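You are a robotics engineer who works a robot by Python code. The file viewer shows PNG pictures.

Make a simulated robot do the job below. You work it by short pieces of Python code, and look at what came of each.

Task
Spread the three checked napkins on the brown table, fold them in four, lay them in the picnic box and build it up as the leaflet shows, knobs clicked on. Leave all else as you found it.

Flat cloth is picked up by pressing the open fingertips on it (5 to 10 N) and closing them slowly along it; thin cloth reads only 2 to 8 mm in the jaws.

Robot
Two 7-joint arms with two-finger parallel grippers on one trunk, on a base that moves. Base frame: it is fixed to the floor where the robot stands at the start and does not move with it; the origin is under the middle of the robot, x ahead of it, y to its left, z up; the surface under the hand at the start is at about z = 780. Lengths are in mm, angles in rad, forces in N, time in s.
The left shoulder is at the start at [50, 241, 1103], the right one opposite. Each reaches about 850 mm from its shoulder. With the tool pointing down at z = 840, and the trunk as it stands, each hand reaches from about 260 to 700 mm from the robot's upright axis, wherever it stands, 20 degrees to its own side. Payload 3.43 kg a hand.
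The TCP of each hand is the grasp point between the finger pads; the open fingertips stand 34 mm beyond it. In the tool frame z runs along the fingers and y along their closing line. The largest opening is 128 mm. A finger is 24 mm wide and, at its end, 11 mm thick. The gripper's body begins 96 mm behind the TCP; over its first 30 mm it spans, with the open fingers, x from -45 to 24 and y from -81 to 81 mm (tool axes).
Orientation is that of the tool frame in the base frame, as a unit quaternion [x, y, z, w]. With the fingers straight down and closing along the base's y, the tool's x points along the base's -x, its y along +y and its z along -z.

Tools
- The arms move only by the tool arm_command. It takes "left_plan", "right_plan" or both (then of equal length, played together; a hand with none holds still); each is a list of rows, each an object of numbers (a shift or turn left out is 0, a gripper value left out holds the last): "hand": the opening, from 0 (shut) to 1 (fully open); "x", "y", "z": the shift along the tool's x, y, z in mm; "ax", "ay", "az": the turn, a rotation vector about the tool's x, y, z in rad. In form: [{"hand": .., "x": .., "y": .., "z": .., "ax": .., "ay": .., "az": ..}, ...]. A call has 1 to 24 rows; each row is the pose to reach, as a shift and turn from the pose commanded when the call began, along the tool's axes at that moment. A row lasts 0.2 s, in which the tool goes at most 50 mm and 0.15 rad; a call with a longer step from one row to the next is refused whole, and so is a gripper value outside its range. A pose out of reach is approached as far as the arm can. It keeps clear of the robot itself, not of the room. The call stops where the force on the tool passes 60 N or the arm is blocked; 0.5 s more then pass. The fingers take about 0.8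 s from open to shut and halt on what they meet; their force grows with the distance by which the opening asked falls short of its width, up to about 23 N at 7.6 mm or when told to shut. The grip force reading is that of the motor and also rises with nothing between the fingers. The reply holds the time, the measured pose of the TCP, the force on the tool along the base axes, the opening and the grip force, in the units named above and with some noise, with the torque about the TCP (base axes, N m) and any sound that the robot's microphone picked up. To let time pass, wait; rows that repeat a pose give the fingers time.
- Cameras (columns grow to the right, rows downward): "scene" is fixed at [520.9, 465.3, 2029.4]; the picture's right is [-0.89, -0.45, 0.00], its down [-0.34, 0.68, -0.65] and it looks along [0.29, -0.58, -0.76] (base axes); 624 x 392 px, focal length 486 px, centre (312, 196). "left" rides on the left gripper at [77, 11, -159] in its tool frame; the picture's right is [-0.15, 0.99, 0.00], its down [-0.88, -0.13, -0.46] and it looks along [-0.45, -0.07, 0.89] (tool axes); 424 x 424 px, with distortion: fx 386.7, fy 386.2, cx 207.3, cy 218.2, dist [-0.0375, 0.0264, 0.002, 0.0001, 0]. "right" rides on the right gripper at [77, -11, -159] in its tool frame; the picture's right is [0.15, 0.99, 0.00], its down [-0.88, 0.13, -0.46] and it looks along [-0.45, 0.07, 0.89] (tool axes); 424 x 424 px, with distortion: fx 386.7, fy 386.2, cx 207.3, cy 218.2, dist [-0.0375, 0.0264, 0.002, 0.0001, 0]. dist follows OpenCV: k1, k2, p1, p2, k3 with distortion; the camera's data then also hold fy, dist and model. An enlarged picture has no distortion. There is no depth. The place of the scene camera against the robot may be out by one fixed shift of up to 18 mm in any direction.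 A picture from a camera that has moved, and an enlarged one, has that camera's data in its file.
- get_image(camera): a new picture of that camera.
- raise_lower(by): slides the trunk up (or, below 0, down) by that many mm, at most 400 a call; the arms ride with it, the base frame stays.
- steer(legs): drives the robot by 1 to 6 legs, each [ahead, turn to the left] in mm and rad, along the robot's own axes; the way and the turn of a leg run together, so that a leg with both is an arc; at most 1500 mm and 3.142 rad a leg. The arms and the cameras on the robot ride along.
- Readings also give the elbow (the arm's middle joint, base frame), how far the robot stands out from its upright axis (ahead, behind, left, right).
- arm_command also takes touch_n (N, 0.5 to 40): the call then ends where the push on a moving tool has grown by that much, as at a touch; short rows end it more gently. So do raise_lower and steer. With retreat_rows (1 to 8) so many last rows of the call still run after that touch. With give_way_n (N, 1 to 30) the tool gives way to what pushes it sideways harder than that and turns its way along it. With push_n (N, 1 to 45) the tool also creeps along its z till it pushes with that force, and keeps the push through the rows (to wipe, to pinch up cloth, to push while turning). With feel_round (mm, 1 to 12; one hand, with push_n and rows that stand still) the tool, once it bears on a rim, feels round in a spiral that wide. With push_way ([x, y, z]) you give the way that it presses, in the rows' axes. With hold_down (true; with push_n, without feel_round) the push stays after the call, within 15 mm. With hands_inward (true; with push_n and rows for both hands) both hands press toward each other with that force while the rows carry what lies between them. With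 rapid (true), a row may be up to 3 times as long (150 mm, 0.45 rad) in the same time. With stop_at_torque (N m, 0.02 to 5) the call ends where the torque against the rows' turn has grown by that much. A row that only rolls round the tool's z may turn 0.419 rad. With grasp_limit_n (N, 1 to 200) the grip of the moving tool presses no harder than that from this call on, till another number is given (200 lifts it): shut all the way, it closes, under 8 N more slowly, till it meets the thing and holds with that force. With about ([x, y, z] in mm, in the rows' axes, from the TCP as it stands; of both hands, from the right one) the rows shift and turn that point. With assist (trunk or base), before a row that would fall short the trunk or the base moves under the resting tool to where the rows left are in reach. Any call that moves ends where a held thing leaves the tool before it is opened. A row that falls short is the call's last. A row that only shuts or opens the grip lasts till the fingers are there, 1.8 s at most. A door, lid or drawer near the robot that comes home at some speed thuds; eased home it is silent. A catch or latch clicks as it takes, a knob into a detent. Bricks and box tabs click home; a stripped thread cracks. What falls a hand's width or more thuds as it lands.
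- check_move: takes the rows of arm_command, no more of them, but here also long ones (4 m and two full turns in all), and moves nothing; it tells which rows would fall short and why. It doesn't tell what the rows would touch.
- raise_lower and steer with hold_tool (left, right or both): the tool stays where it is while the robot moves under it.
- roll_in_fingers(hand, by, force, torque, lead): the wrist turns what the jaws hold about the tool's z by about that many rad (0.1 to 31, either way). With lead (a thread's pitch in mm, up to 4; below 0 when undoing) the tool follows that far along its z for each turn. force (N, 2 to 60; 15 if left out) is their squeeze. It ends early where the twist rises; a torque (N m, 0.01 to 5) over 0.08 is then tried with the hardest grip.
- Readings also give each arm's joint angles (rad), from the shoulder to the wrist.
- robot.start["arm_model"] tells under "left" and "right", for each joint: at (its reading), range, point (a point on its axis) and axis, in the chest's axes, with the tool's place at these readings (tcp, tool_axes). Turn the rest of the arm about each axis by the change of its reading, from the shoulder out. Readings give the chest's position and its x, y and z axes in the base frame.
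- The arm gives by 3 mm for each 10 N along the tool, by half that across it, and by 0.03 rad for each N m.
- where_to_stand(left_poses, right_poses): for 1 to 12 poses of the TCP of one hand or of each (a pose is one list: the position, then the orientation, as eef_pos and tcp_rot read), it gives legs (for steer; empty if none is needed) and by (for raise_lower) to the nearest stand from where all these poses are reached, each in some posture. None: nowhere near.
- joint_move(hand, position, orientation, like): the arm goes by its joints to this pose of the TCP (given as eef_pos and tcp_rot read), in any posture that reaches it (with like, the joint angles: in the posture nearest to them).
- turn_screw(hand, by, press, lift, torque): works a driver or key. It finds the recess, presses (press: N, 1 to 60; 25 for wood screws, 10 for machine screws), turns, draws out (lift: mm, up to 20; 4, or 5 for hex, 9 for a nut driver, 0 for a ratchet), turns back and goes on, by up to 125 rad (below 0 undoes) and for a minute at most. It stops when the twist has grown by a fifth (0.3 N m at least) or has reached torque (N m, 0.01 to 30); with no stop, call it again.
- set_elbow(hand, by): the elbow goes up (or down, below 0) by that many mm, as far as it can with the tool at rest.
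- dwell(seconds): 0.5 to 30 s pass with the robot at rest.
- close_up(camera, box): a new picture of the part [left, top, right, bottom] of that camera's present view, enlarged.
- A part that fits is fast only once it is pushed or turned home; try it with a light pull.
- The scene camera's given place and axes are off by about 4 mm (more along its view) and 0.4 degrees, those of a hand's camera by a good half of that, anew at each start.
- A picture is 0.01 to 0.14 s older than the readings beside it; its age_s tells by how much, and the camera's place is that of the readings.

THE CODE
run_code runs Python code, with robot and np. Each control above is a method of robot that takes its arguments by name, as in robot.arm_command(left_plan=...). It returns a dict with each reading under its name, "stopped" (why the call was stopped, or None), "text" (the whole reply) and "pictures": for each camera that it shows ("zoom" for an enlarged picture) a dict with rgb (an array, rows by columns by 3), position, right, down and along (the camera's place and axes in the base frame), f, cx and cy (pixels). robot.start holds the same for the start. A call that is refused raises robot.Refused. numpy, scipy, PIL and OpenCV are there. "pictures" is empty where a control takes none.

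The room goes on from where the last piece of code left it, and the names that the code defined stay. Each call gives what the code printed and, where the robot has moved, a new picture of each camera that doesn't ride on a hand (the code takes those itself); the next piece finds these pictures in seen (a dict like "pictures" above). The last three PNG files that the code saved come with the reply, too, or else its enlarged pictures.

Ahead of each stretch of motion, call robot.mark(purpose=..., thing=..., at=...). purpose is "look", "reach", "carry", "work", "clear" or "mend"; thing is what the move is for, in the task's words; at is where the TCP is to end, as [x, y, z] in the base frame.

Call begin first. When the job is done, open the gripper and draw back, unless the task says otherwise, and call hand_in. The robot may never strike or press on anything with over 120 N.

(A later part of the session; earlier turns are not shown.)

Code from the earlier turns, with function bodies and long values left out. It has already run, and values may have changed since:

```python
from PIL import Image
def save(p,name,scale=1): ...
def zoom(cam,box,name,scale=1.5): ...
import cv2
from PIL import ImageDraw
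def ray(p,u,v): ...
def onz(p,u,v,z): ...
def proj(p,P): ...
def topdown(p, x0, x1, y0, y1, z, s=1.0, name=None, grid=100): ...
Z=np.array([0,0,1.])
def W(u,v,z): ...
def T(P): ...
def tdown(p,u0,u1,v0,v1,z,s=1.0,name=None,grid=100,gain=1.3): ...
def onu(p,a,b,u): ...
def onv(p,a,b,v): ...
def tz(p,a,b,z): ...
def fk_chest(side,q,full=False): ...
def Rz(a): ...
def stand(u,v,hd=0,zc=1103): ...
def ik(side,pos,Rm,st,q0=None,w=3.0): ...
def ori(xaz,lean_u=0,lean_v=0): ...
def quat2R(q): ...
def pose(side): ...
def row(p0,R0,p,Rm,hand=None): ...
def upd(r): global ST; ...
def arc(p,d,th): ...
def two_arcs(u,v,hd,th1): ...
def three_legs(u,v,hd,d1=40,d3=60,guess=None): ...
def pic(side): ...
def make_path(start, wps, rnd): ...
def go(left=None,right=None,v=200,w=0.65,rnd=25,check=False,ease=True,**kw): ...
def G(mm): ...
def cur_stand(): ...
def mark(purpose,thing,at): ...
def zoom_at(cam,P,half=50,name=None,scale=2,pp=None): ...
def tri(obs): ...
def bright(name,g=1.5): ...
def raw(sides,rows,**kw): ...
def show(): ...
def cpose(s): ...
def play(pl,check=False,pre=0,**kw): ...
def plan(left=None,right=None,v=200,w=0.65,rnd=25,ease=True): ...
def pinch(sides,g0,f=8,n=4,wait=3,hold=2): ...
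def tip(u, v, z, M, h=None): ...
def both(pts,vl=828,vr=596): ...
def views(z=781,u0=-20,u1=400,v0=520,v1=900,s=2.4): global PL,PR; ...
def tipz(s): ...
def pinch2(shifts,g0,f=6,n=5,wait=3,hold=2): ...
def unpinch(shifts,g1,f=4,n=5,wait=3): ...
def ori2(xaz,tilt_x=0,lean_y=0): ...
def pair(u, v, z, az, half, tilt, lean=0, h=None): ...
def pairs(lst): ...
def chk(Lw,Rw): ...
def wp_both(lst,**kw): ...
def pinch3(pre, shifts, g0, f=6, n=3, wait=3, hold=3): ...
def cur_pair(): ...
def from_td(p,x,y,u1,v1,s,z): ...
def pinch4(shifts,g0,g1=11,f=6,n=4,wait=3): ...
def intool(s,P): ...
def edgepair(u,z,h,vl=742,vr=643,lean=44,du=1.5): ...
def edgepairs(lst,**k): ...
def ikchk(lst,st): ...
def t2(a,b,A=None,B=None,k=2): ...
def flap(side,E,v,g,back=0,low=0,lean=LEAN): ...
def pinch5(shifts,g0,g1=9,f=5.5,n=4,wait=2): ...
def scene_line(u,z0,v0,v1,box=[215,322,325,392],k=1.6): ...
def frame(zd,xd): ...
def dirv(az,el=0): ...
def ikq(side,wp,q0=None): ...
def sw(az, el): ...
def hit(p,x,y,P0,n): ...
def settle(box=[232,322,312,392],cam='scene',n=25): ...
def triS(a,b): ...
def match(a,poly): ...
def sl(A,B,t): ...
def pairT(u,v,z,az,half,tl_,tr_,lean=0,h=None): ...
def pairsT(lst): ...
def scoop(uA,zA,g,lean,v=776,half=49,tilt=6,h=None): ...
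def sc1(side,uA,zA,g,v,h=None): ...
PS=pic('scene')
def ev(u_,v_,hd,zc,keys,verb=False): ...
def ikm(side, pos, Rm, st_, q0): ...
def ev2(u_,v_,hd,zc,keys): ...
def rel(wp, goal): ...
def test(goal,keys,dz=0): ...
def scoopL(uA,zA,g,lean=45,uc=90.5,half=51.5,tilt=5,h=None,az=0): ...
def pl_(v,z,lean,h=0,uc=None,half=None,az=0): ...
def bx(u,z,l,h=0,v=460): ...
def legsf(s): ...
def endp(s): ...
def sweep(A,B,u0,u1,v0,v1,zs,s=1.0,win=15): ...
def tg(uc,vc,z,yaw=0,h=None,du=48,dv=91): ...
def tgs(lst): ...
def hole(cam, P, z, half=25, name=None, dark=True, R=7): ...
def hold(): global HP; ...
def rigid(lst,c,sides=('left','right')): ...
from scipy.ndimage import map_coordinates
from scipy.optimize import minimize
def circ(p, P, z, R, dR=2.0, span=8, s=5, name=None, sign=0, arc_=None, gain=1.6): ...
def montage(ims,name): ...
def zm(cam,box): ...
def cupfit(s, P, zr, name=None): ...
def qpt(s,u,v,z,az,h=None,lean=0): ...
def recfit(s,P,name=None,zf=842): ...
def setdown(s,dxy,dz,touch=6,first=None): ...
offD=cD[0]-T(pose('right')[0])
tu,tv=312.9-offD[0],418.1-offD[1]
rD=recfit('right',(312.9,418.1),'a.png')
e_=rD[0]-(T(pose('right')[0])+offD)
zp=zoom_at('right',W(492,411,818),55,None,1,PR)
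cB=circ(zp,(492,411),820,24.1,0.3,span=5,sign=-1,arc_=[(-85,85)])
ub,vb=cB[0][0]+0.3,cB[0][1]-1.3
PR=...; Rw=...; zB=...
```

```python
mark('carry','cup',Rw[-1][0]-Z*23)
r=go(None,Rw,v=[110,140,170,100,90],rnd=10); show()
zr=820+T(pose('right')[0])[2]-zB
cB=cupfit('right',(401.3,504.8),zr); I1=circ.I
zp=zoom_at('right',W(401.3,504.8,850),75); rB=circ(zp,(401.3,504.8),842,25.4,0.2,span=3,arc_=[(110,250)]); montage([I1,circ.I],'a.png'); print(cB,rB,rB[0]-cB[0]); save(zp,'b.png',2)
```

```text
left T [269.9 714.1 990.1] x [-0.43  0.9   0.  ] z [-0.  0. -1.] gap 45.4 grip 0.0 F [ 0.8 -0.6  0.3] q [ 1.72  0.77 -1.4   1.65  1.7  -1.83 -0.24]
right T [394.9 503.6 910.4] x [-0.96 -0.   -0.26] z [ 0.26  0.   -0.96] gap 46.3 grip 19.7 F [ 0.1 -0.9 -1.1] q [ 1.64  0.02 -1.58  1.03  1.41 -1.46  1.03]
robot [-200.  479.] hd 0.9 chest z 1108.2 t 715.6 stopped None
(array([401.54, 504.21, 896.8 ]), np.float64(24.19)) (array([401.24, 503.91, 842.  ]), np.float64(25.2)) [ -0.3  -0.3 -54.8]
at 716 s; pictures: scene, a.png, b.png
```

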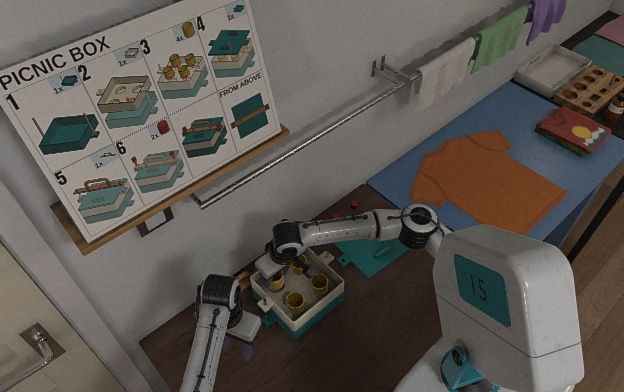

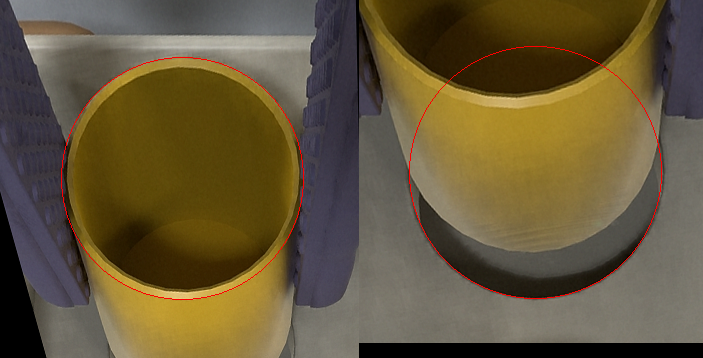

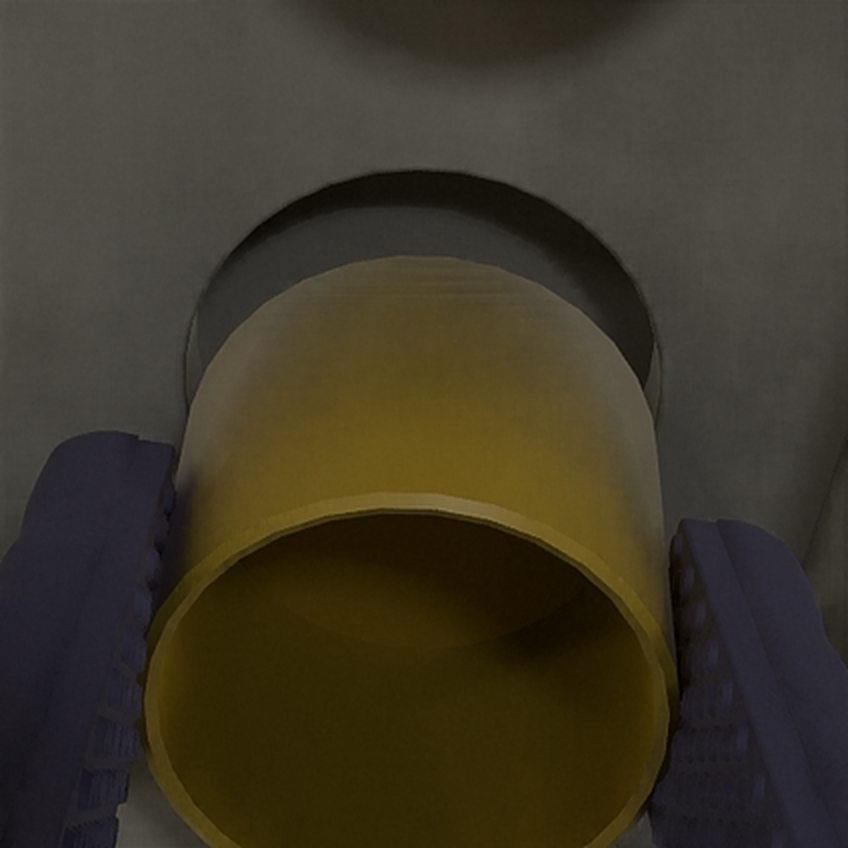

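```python
r=setdown('right',(-0.3,-0.3),29); show()
ZS=zoom_at('scene',W(353,163,785),48,'a.png',2)
tdown(PS,240,520,20,310,786,3,'b.png',50,1.7)
tdown(ZS,240,470,20,310,786,3,'c.png',50,1.7)
```

```text
stopped: stopped in row 7 (right hand): the force [] went 22.7 tip z 854.9
left T [269.8 714.2 990.2] x [-0.43  0.9   0.  ] z [ 0.  0. -1.] gap 45.4 grip 0.1 F [ 1.  -0.9  0.6] q [ 1.72  0.77 -1.4   1.65  1.7  -1.83 -0.24]
right T [394.3 502.5 887.7] x [-0.96 -0.   -0.26] z [ 0.26  0.   -0.96] gap 46.3 grip 19.0 F [-2.3 -0.6  1.2] q [ 1.6   0.03 -1.59  1.04  1.38 -1.43  1.04]
robot [-200.  479.] hd 0.9 chest z 1108.2 t 717.5 stopped stopped in row 7 (right hand): the force on the tool changed by as much as was asked; the commanded pose now lies on the row's line, as far along as the tool got
at 717 s; pictures: scene, a.png, b.png, c.png
```

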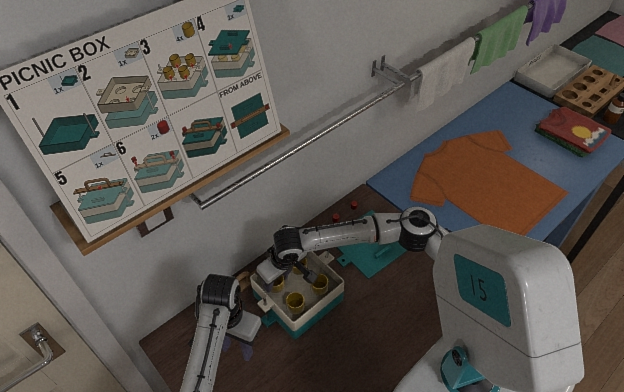

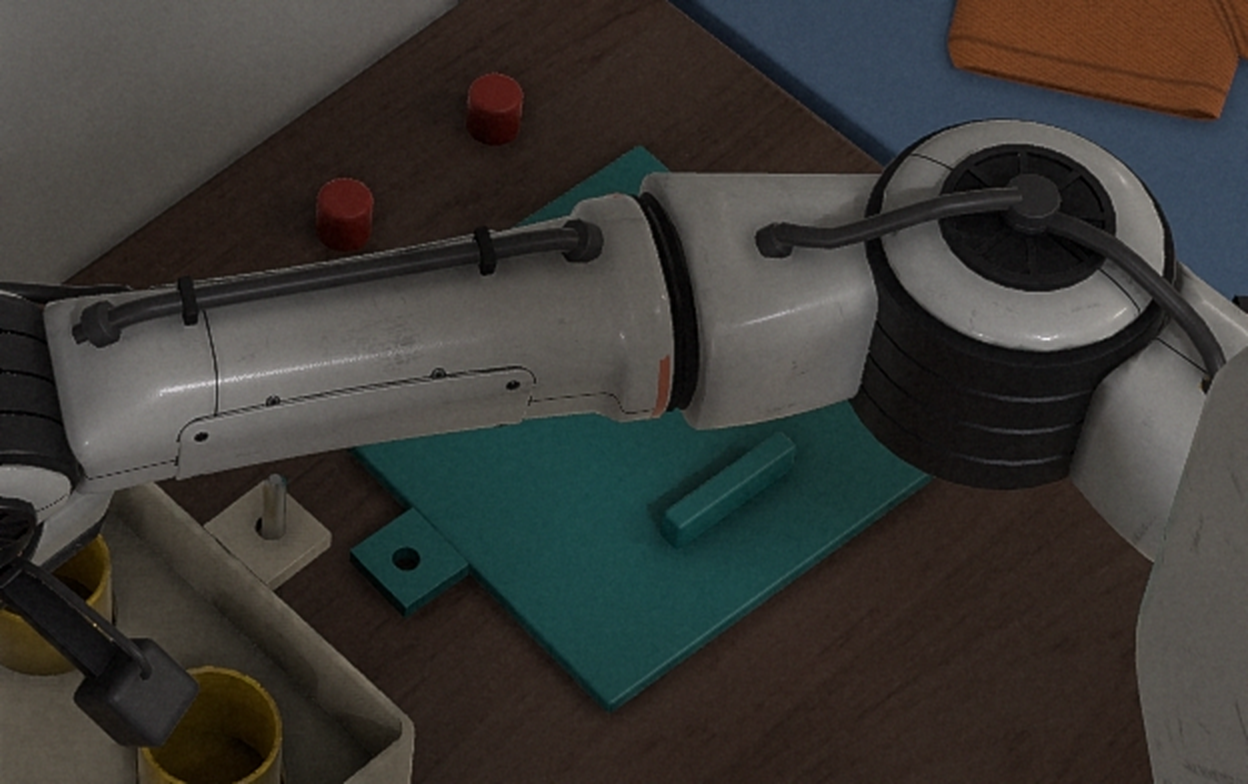

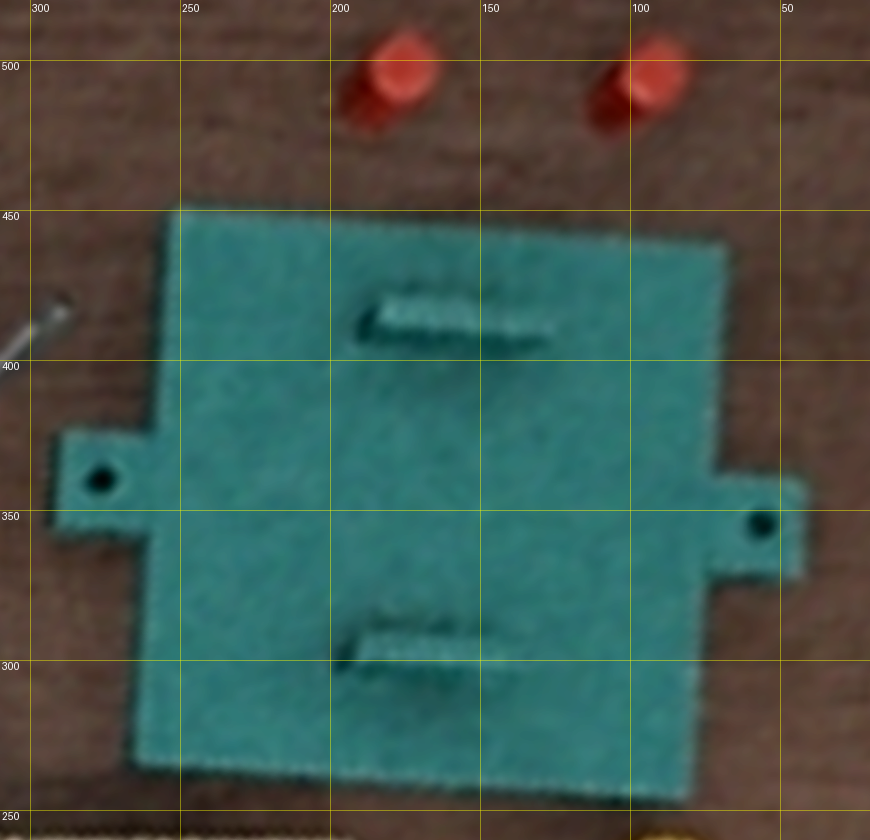

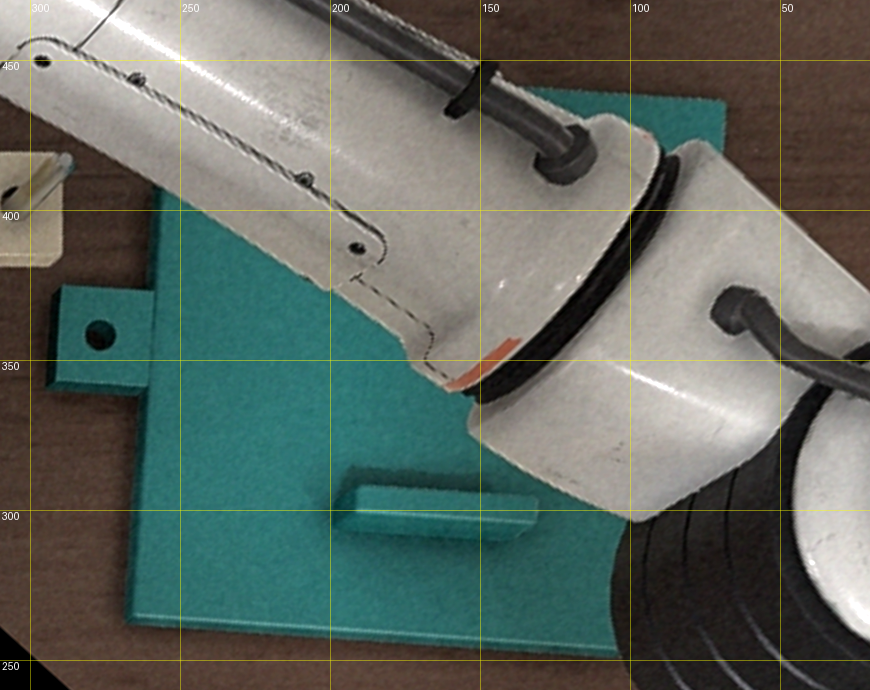

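```python
p0,R0=pose('right'); u_,v_,z_=T(p0+34*R0[:,2])
mark('clear','cup',W(u_-9,v_,935))
r=go(None,[qpt('right',u_,v_,z_+0.5,-180,G(54),15),qpt('right',u_-3,v_,897,-180,G(54),15)],v=[10,130],rnd=2,pre=1)
Rw=[qpt('right',392,470,935,-170,G(64),13),qpt('right',368,290,935,-122,G(110),4),qpt('right',352,172,885,-93.8,1.0),qpt('right',352,168,850,-93.8,1.0)]
print(chk(None,Rw)); mark('reach','lid',Rw[-1][0]-Z*62)
r=go(None,Rw,v=[170,220,200,120],w=0.72,rnd=12); show()
PR=pic('right'); save(PR,'a.png',2); tdown(PR,250,460,60,320,786,3.4,'b.png',50,1.8); zoom_at('scene',W(356,460,860),50,'c.png',2)
```

```text
every row is in reach
left T [269.9 714.2 990.3] x [-0.43  0.9   0.  ] z [ 0.  0. -1.] gap 45.4 grip 0.1 F [ 0.2  0.9 -0.2] q [ 1.72  0.77 -1.4   1.65  1.7  -1.83 -0.24]
right T [350.7 167.7 883.4] x [-0.07 -1.   -0.  ] z [ 0.  0. -1.] gap 128.0 grip 0.1 F [ 0.1 -1.   0.3] q [ 1.57  0.81 -1.53  1.33  1.56 -1.6  -0.96]
robot [-200.  479.] hd 0.9 chest z 1109.0 t 722.2 stopped None
at 722 s; pictures: scene, a.png, b.png, c.png
```

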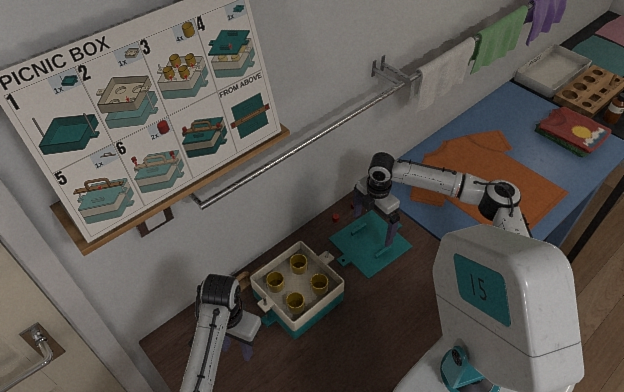

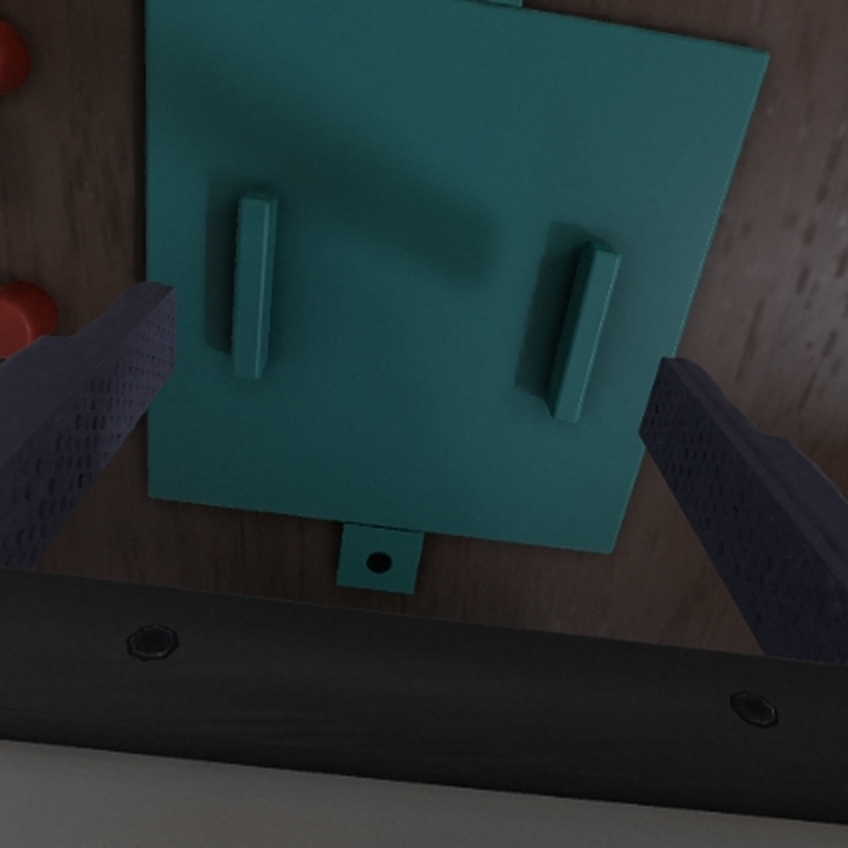

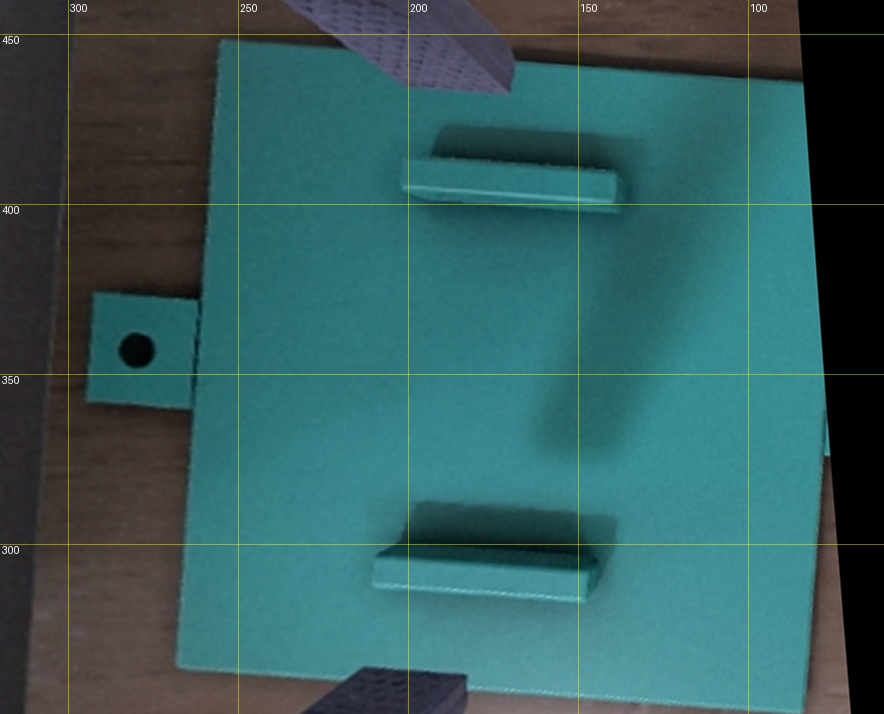

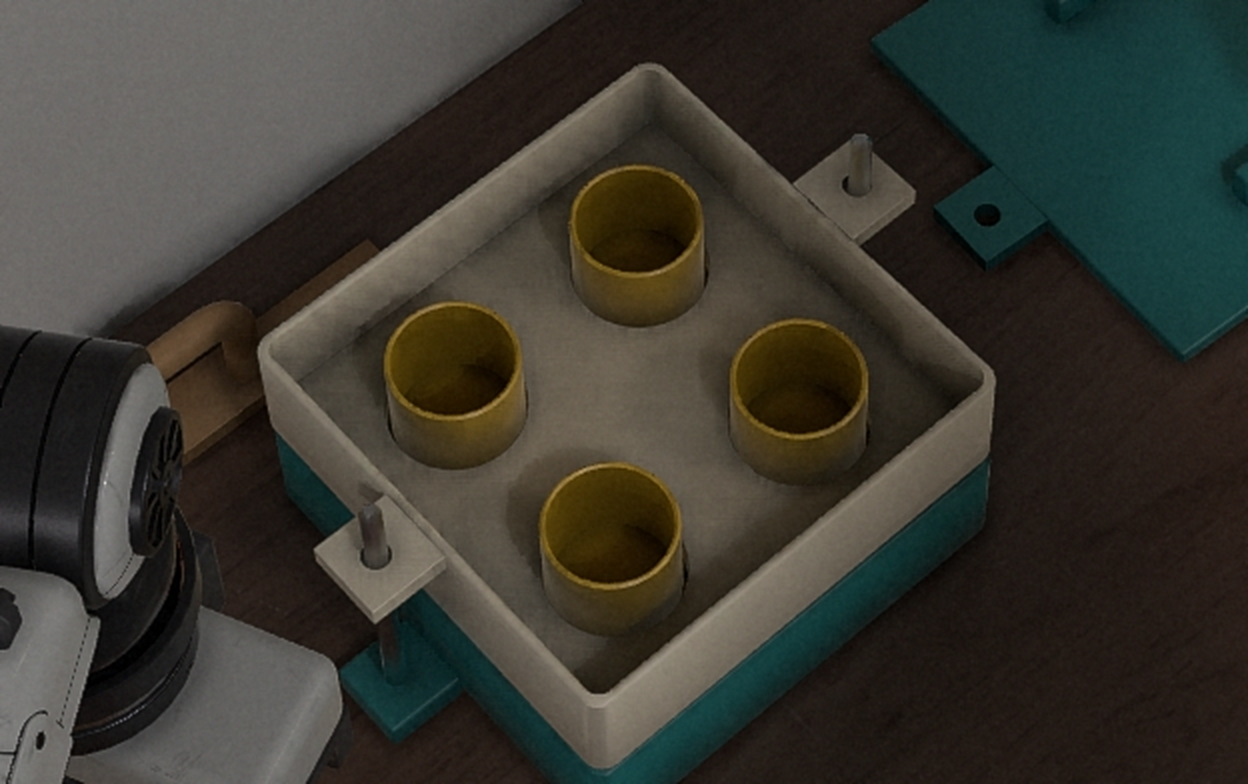

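```python
def sqfit(p,c,yaw,z,segs,half=92.5,span=4,s=4,name=None,fit_half=True,gain=1.8):
    # segs: (side,a,b): side 0 far(+u),1 left(+v),2 near,3 right; a..b along the side
    h=half+25; im=np.asarray(tdown(p,c[0]-h,c[0]+h,c[1]-h,c[1]+h,z,s,None,0,1.0)).astype(np.float32)
    g=cv2.GaussianBlur((im[...,1]+im[...,2]-2*im[...,0])/(im.sum(2)+20),(0,0),0.5*s); gy,gx=np.gradient(g)
    def pts(a):
        P=[];N=[]
        for sd,t0,t1 in segs:
            an=np.radians(a[2]+90*sd); n=np.array([np.cos(an),np.sin(an)]); t=np.array([-n[1],n[0]]); tt=np.arange(t0,t1,1.5)
            P.append(np.array(a[:2])+n*(a[3] if fit_half else half)+tt[:,None]*t); N.append(np.tile(n,(len(tt),1)))
        P=np.vstack(P);N=np.vstack(N); return (c[1]+h-P[:,1])*s,(c[0]+h-P[:,0])*s,N
    def sc(a):
        X,Y,N=pts(a); d=map_coordinates(gx,[Y,X],order=1)*N[:,1]+map_coordinates(gy,[Y,X],order=1)*N[:,0]
        return np.mean(np.sqrt(np.abs(d))*np.sign(d))
    best=max(((sc([c[0]+a,c[1]+b,yaw+y,half]),[c[0]+a,c[1]+b,yaw+y,half]) for a in np.arange(-span,span+.1,1) for b in np.arange(-span,span+.1,1) for y in (-1.2,-.6,0,.6,1.2)),key=lambda t:t[0])[1]
    o=minimize(lambda a:-sc(a),best,method='Nelder-Mead',options=dict(initial_simplex=np.array(best)+np.r_[np.zeros((1,4)),np.eye(4)*0.4])).x
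    if name:
        I=Image.fromarray(np.clip(im*gain,0,255).astype(np.uint8)); d=ImageDraw.Draw(I); X,Y,_=pts(o)
        for x,y in zip(X,Y): d.point((x,y),fill=(255,0,0))
        I.save(name)
    return o.round(2)
o=sqfit(PR,(349.4,169.4),-4,785,[(0,-85,-10),(0,45,90),(1,-90,-22),(1,22,90),(2,-90,-50),(2,5,90),(3,-90,-25)]); print(o)
lu,lv,ly=o[0]+1.3,o[1]+0.2,o[2]
if abs(lu-350.7)<2.5 and abs(lv-169.7)<2.5 and abs(ly+4)<0.7:
    Rw=[qpt('right',lu,lv,815,-90+ly,1.0),qpt('right',lu,lv,788,-90+ly,1.0)]
    r=go(None,Rw,v=[90,45],rnd=3); show()
    PR=pic('right'); save(PR,'a.png',2)
```

```text
[349.13 169.97  -4.05  93.59]
left T [269.8 714.1 990.3] x [-0.43  0.9   0.  ] z [ 0.  0. -1.] gap 45.4 grip 0.0 F [ 0.2  0.8 -0.2] q [ 1.72  0.77 -1.4   1.65  1.7  -1.83 -0.24]
right T [350.5 170.5 822.4] x [-0.07 -1.    0.  ] z [ 0. -0. -1.] gap 128.0 grip 0.1 F [-0.9  0.3  0. ] q [ 1.45  0.8  -1.54  1.32  1.5  -1.49 -0.96]
robot [-200.  479.] hd 0.9 chest z 1109.0 t 723.8 stopped None
at 724 s; pictures: scene, a.png
```

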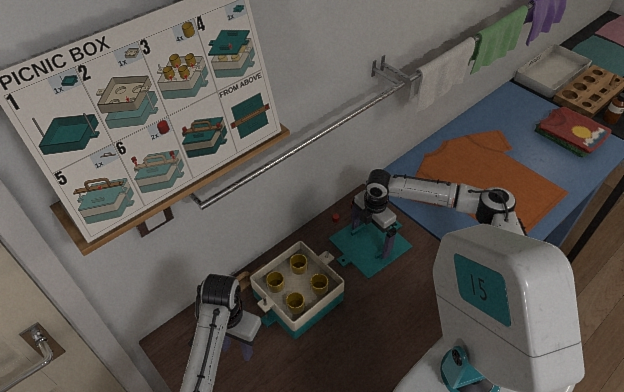

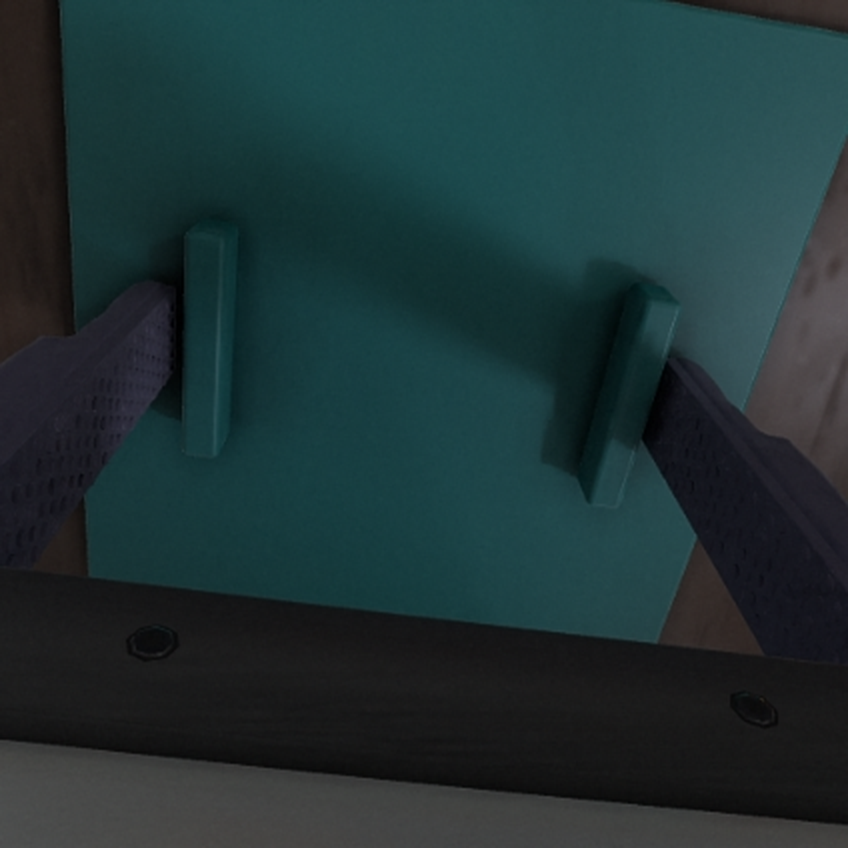

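```python
SG_=[(0,-80,-25),(0,-20,-15),(2,-60,-30),(2,0,50),(3,-90,-60)]
o0=sqfit(PR,(349.2,170),-4,785,[(0,-80,-15),(0,60,75),(2,-65,-30),(2,15,60),(3,-80,-45)],span=2,name='a.png')
r=raw(['right'],[{'hand':G(106)}]); show()
PR=pic('right'); o1=sqfit(PR,(349.2,170),-4,785,[(0,-80,-15),(0,60,75),(2,-65,-30),(2,15,60),(3,-80,-45)],span=2,name='b.png'); print(o0,o1)
ZS1=zoom_at('scene',W(358,570,895),12,None); ZS2=zoom_at('scene',W(356,349,895),12,None)
montage([Image.fromarray(np.clip(np.asarray(z_['rgb'])*2.0,0,255).astype(np.uint8)) for z_ in (ZS1,ZS2)],'c.png')
print(proj(ZS1,W(358,570,904)),proj(ZS2,W(356,349,904)))
```

```text
left T [269.8 714.2 990.2] x [-0.43  0.9   0.  ] z [ 0.  0. -1.] gap 45.4 grip 0.1 F [ 0.2  0.7 -0.2] q [ 1.72  0.77 -1.4   1.65  1.7  -1.83 -0.24]
right T [350.5 170.7 822.4] x [-0.07 -1.    0.  ] z [ 0. -0. -1.] gap 119.6 grip 23.0 F [-1.1  0.4 -0.5] q [ 1.45  0.8  -1.54  1.31  1.51 -1.49 -0.96]
robot [-200.  479.] hd 0.9 chest z 1109.0 t 724.5 stopped None
[349.   169.37  -4.16  93.07] [349.87 169.35  -4.24  93.31]
[316.95 174.15] [316.43 167.42]
at 725 s; pictures: scene, a.png, b.png, c.png
```

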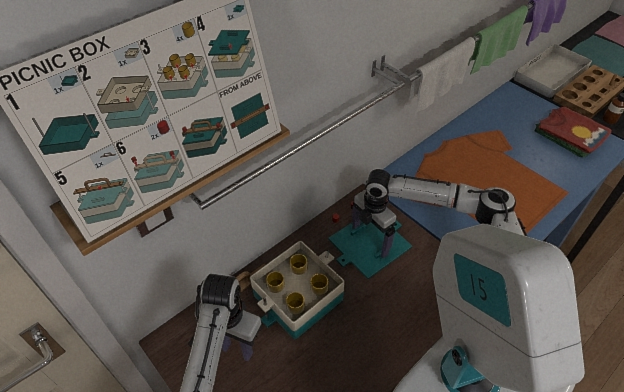

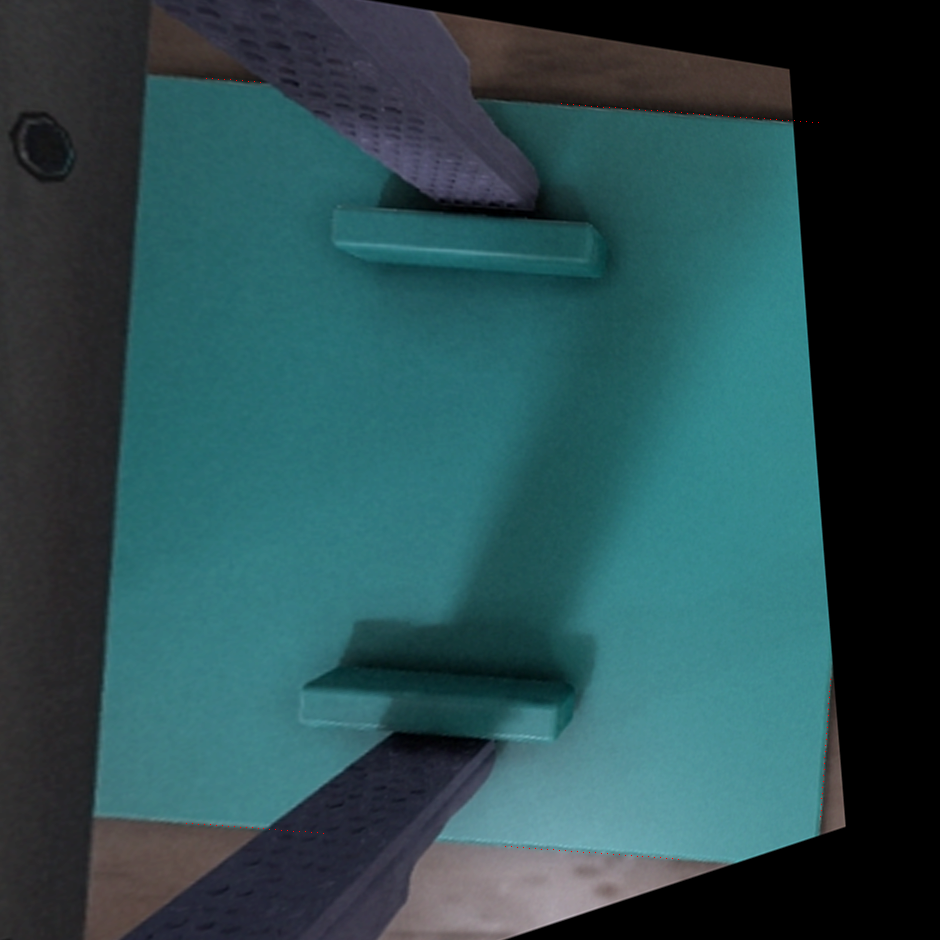

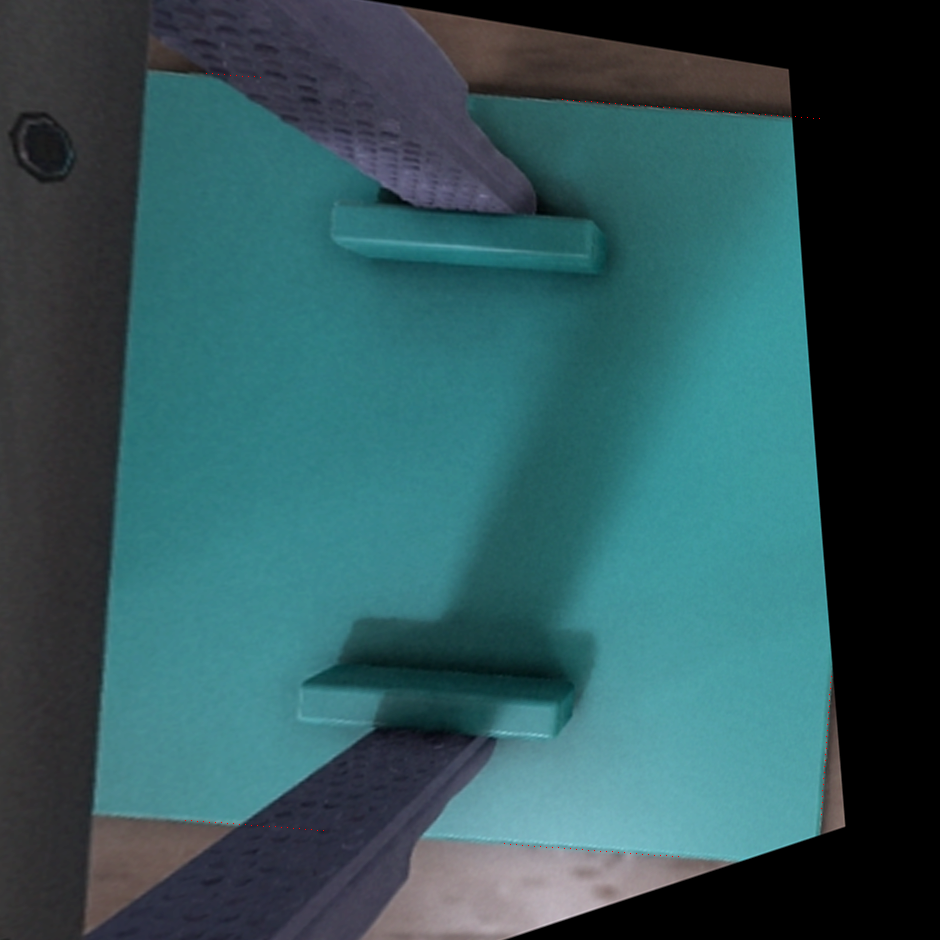

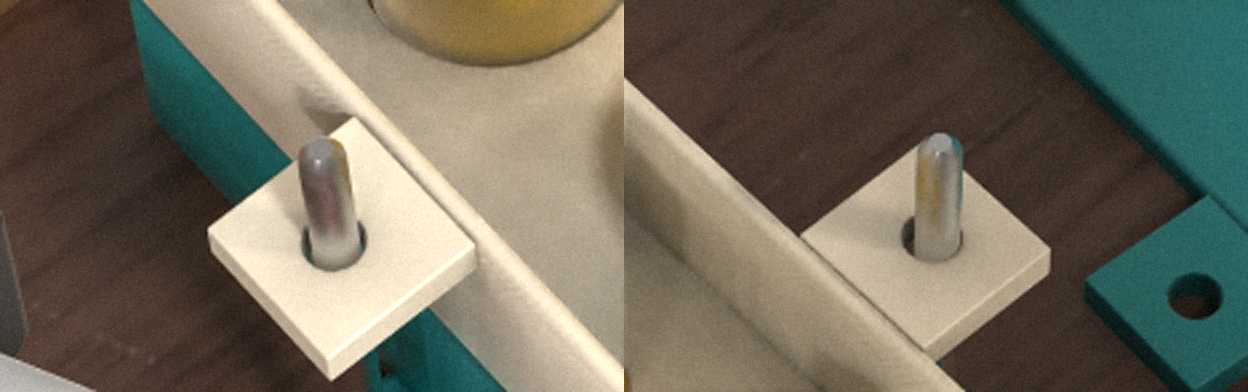

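```python
for z_ in (904,908): print(z_,tz(ZS1,322,146,z_).round(1),tz(ZS2,315,141,z_).round(1))
print('tray holes',tz(ZS1,334.5,242,874.7).round(1),tz(ZS2,932.5-624,237,874.7).round(1))
print('lid hole',tz(ZS2,1195-624,296,786).round(1))
# rod height from the rod's axis at the lug and at the tip
a=tz(ZS1,335,243,874.7); 
for z_ in range(895,912,2): print(z_,(tz(ZS1,322,146,z_)-a).round(1))
```

```text
904 [361.4 566.2 904. ] [360.1 345.3 904. ]
908 [359.5 567.4 908. ] [358.2 347.3 908. ]
tray holes [360.3 567.2 874.7] [360.1 346.  874.7]
lid hole [358.6 276.4 786. ]
895 [ 5.6 -3.7 20.3]
897 [ 4.7 -3.1 22.3]
899 [ 3.7 -2.5 24.3]
901 [ 2.8 -1.9 26.3]
903 [ 1.8 -1.4 28.3]
905 [ 0.8 -0.8 30.3]
907 [-0.1 -0.2 32.3]
909 [-1.1  0.4 34.3]
911 [-2.1  0.9 36.3]
at 725 s; pictures: none, as the robot has not moved
```

```python
hold(); CL=(351.2,169.9)
_,Rw=rigid([(0,0,45),(1,14,122,0.6),(3,90,147,2),(6.3,280,146,3.7),(6.3,290.6,134,3.7)],CL,('right',))
print(chk(None,Rw)); mark('carry','lid',Rw[-1][0]-Z*38)
r=go(None,Rw,v=[100,170,190,190,70],rnd=10); show()
PR=pic('right'); save(PR,'a.png',2)
def scz(PA,PB,name,g=2.2):
    global ZS1,ZS2
    ZS1=zoom_at('scene',W(*PA),12,None); ZS2=zoom_at('scene',W(*PB),12,None)
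    montage([Image.fromarray(np.clip(np.asarray(z_['rgb'])*g,0,255).astype(np.uint8)) for z_ in (ZS1,ZS2)],name)
scz((360,567,908),(358.7,346.8,908),'b.png')
PL=pic('left'); save(PL,'c.png',2)
```

```text
every row is in reach
left T [270.  714.2 990.2] x [-0.43  0.9   0.  ] z [-0.  0. -1.] gap 45.4 grip 0.1 F [ 0.2 -1.2  1. ] q [ 1.72  0.77 -1.4   1.65  1.7  -1.83 -0.24]
right T [355.  461.2 956.2] x [-0. -1. -0.] z [ 0.  0. -1.] gap 119.8 grip 23.1 F [-0.2 -1.1 -1.8] q [ 1.7   0.09 -1.49  0.98  1.62 -1.71 -0.65]
robot [-200.  479.] hd 0.9 chest z 1108.0 t 728.0 stopped None
at 728 s; pictures: scene, a.png, b.png, c.png
```

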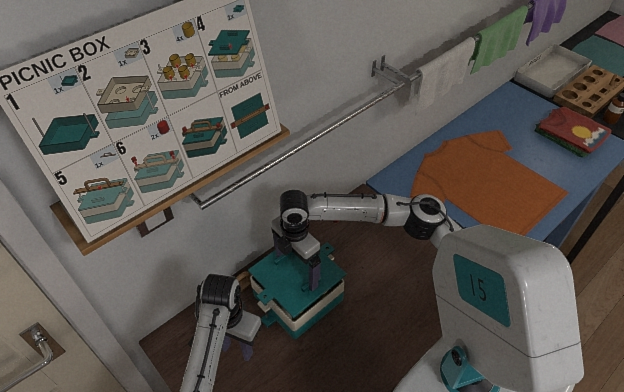

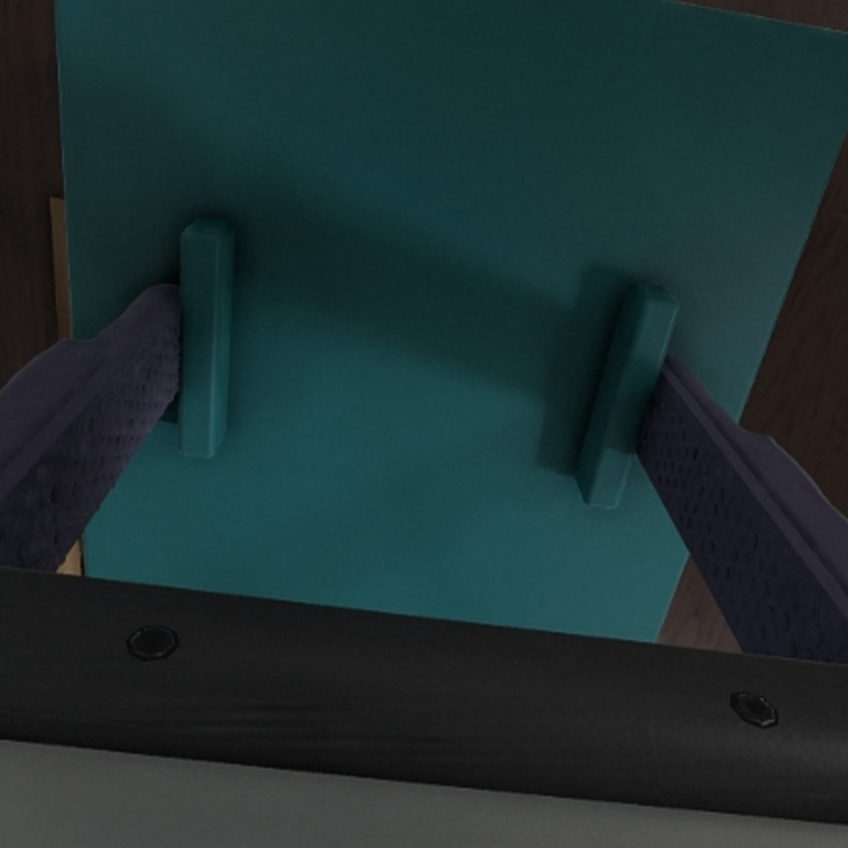

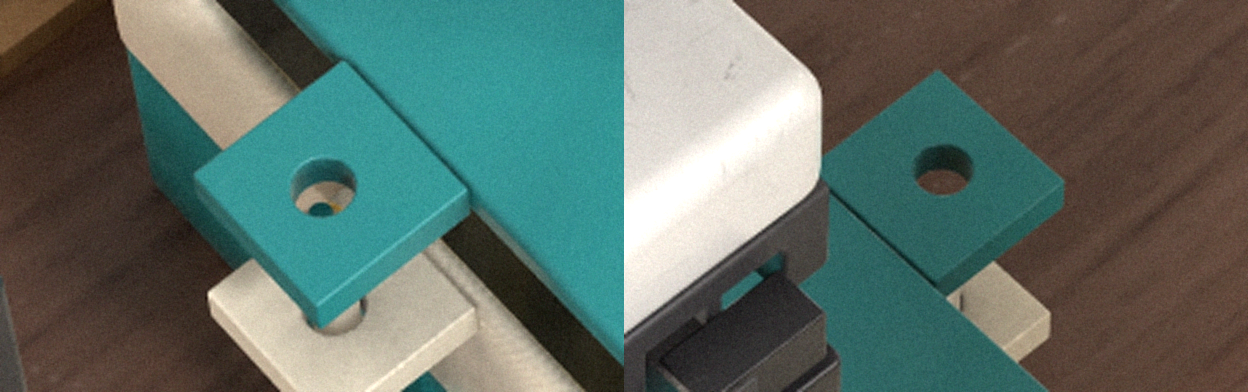

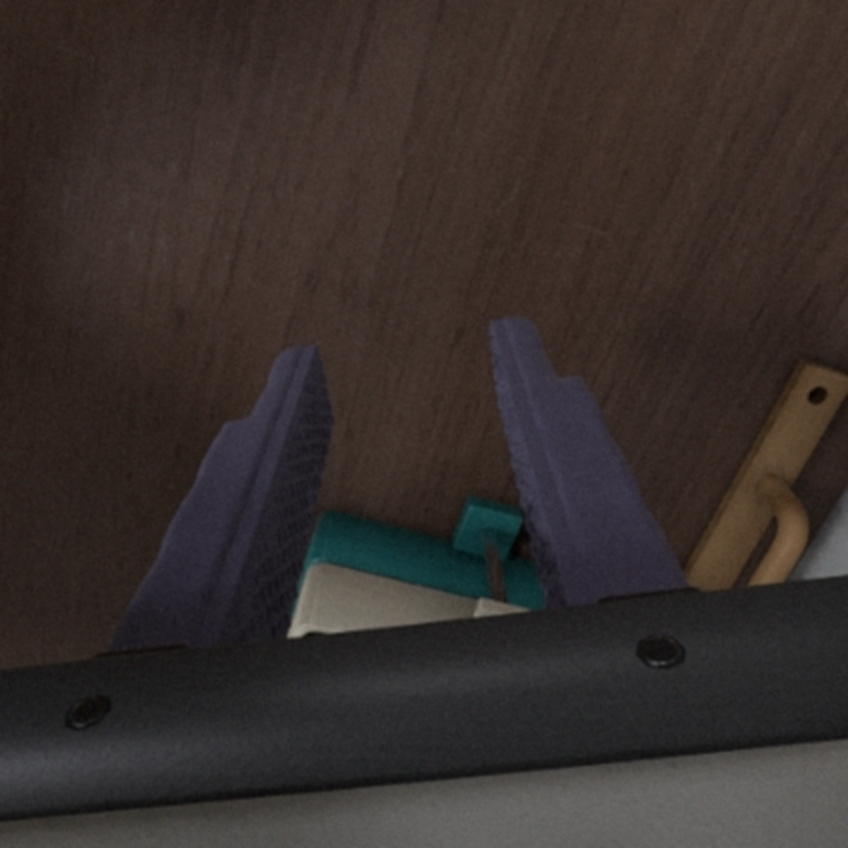

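```python
RL=np.array([360.0,567.1]); RR=np.array([358.7,346.8])
zt=786+T(pose('right')[0])[2]-822.4
a=tz(ZS1,323,187,zt); b=tz(ZS2,319.5,170,zt); print(zt,a.round(1),b.round(1),(RL-a[:2]).round(1),(RR-b[:2]).round(1))
print('rod L now',tz(ZS1,321,210,907).round(1),'tray hole',tz(ZS1,335,306,874.7).round(1))
```

```text
919.8000000000001 [356.9 568.1 919.8] [357.3 347.4 919.8] [ 3.1 -1. ] [ 1.4 -0.6]
rod L now [360.1 567.2 907. ] tray hole [360.2 567.2 874.7]
at 728 s; pictures: none, as the robot has not moved
```

```python
hold(); _,Rw=rigid([(2.25,-0.8,-4,-0.44)],(356,460.5),('right',))
r=go(None,Rw,v=30); show()
scz((360,567,908),(358.7,346.8,908),'b.png')
zt=786+T(pose('right')[0])[2]-822.4
a=circ(ZS1,RL,zt,5.2,0.3,span=3,s=10,sign=1); I1=circ.I; b=circ(ZS2,RR,zt,5.2,0.3,span=3,s=10,sign=1); montage([I1,circ.I],'a.png'); print(zt,a,b,RL-a[0][:2],RR-b[0][:2])
```

```text
left T [269.9 714.1 990.2] x [-0.43  0.9   0.  ] z [-0.  0. -1.] gap 45.4 grip 0.1 F [ 0.2 -1.2  1. ] q [ 1.72  0.77 -1.4   1.65  1.7  -1.83 -0.24]
right T [357.7 460.1 952.2] x [-0.01 -1.   -0.  ] z [ 0.  0. -1.] gap 119.8 grip 22.9 F [ 0.5  0.4 -2. ] q [ 1.69  0.08 -1.5   0.97  1.62 -1.7  -0.65]
robot [-200.  479.] hd 0.9 chest z 1108.0 t 728.7 stopped None
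915.8000000000001 (array([359.69, 566.65, 915.8 ]), np.float64(4.98)) (array([357.83, 346.39, 915.8 ]), np.float64(5.04)) [0.31 0.45] [0.87 0.41]
at 729 s; pictures: scene, b.png, a.png
```

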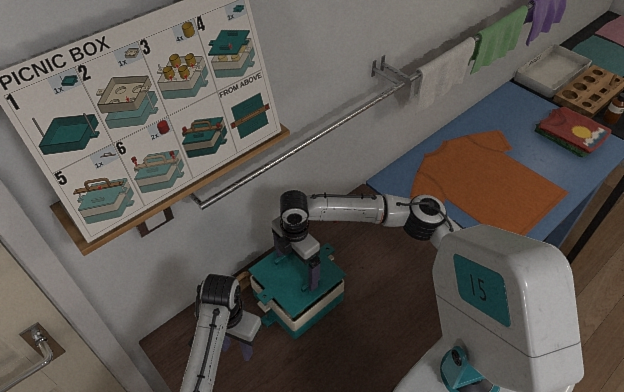

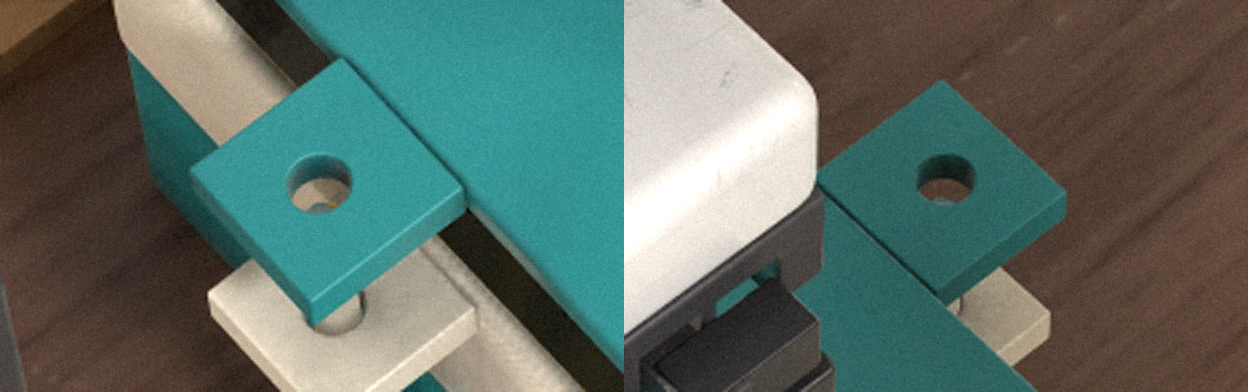

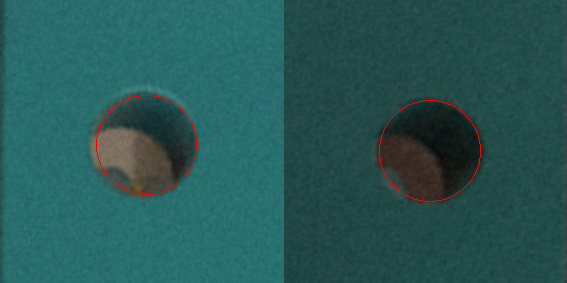

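```python
r=setdown('right',(0.5,0.2),41); show()
scz((360,567,895),(358.7,346.8,895),'b.png'); ZS=zoom_at('scene',W(420,540,830),60,'a.png',2)
```

```text
stopped: stopped in row 9 (right hand): the force [] went 29.7 tip z 888.5
left T [269.8 714.2 990.2] x [-0.43  0.9   0.  ] z [ 0.  0. -1.] gap 45.4 grip 0.1 F [ 0.7 -1.5  0.4] q [ 1.72  0.77 -1.4   1.65  1.7  -1.83 -0.24]
right T [358.1 460.5 922.5] x [-0.01 -1.   -0.  ] z [ 0.  0. -1.] gap 119.8 grip 22.7 F [-1.   0.8 -2.7] q [ 1.64  0.09 -1.5   0.99  1.58 -1.66 -0.64]
robot [-200.  479.] hd 0.9 chest z 1107.9 t 730.9 stopped stopped in row 9 (right hand): the force on the tool changed by as much as was asked; the commanded pose now lies on the row's line, as far along as the tool got
at 731 s; pictures: scene, b.png, a.png
```

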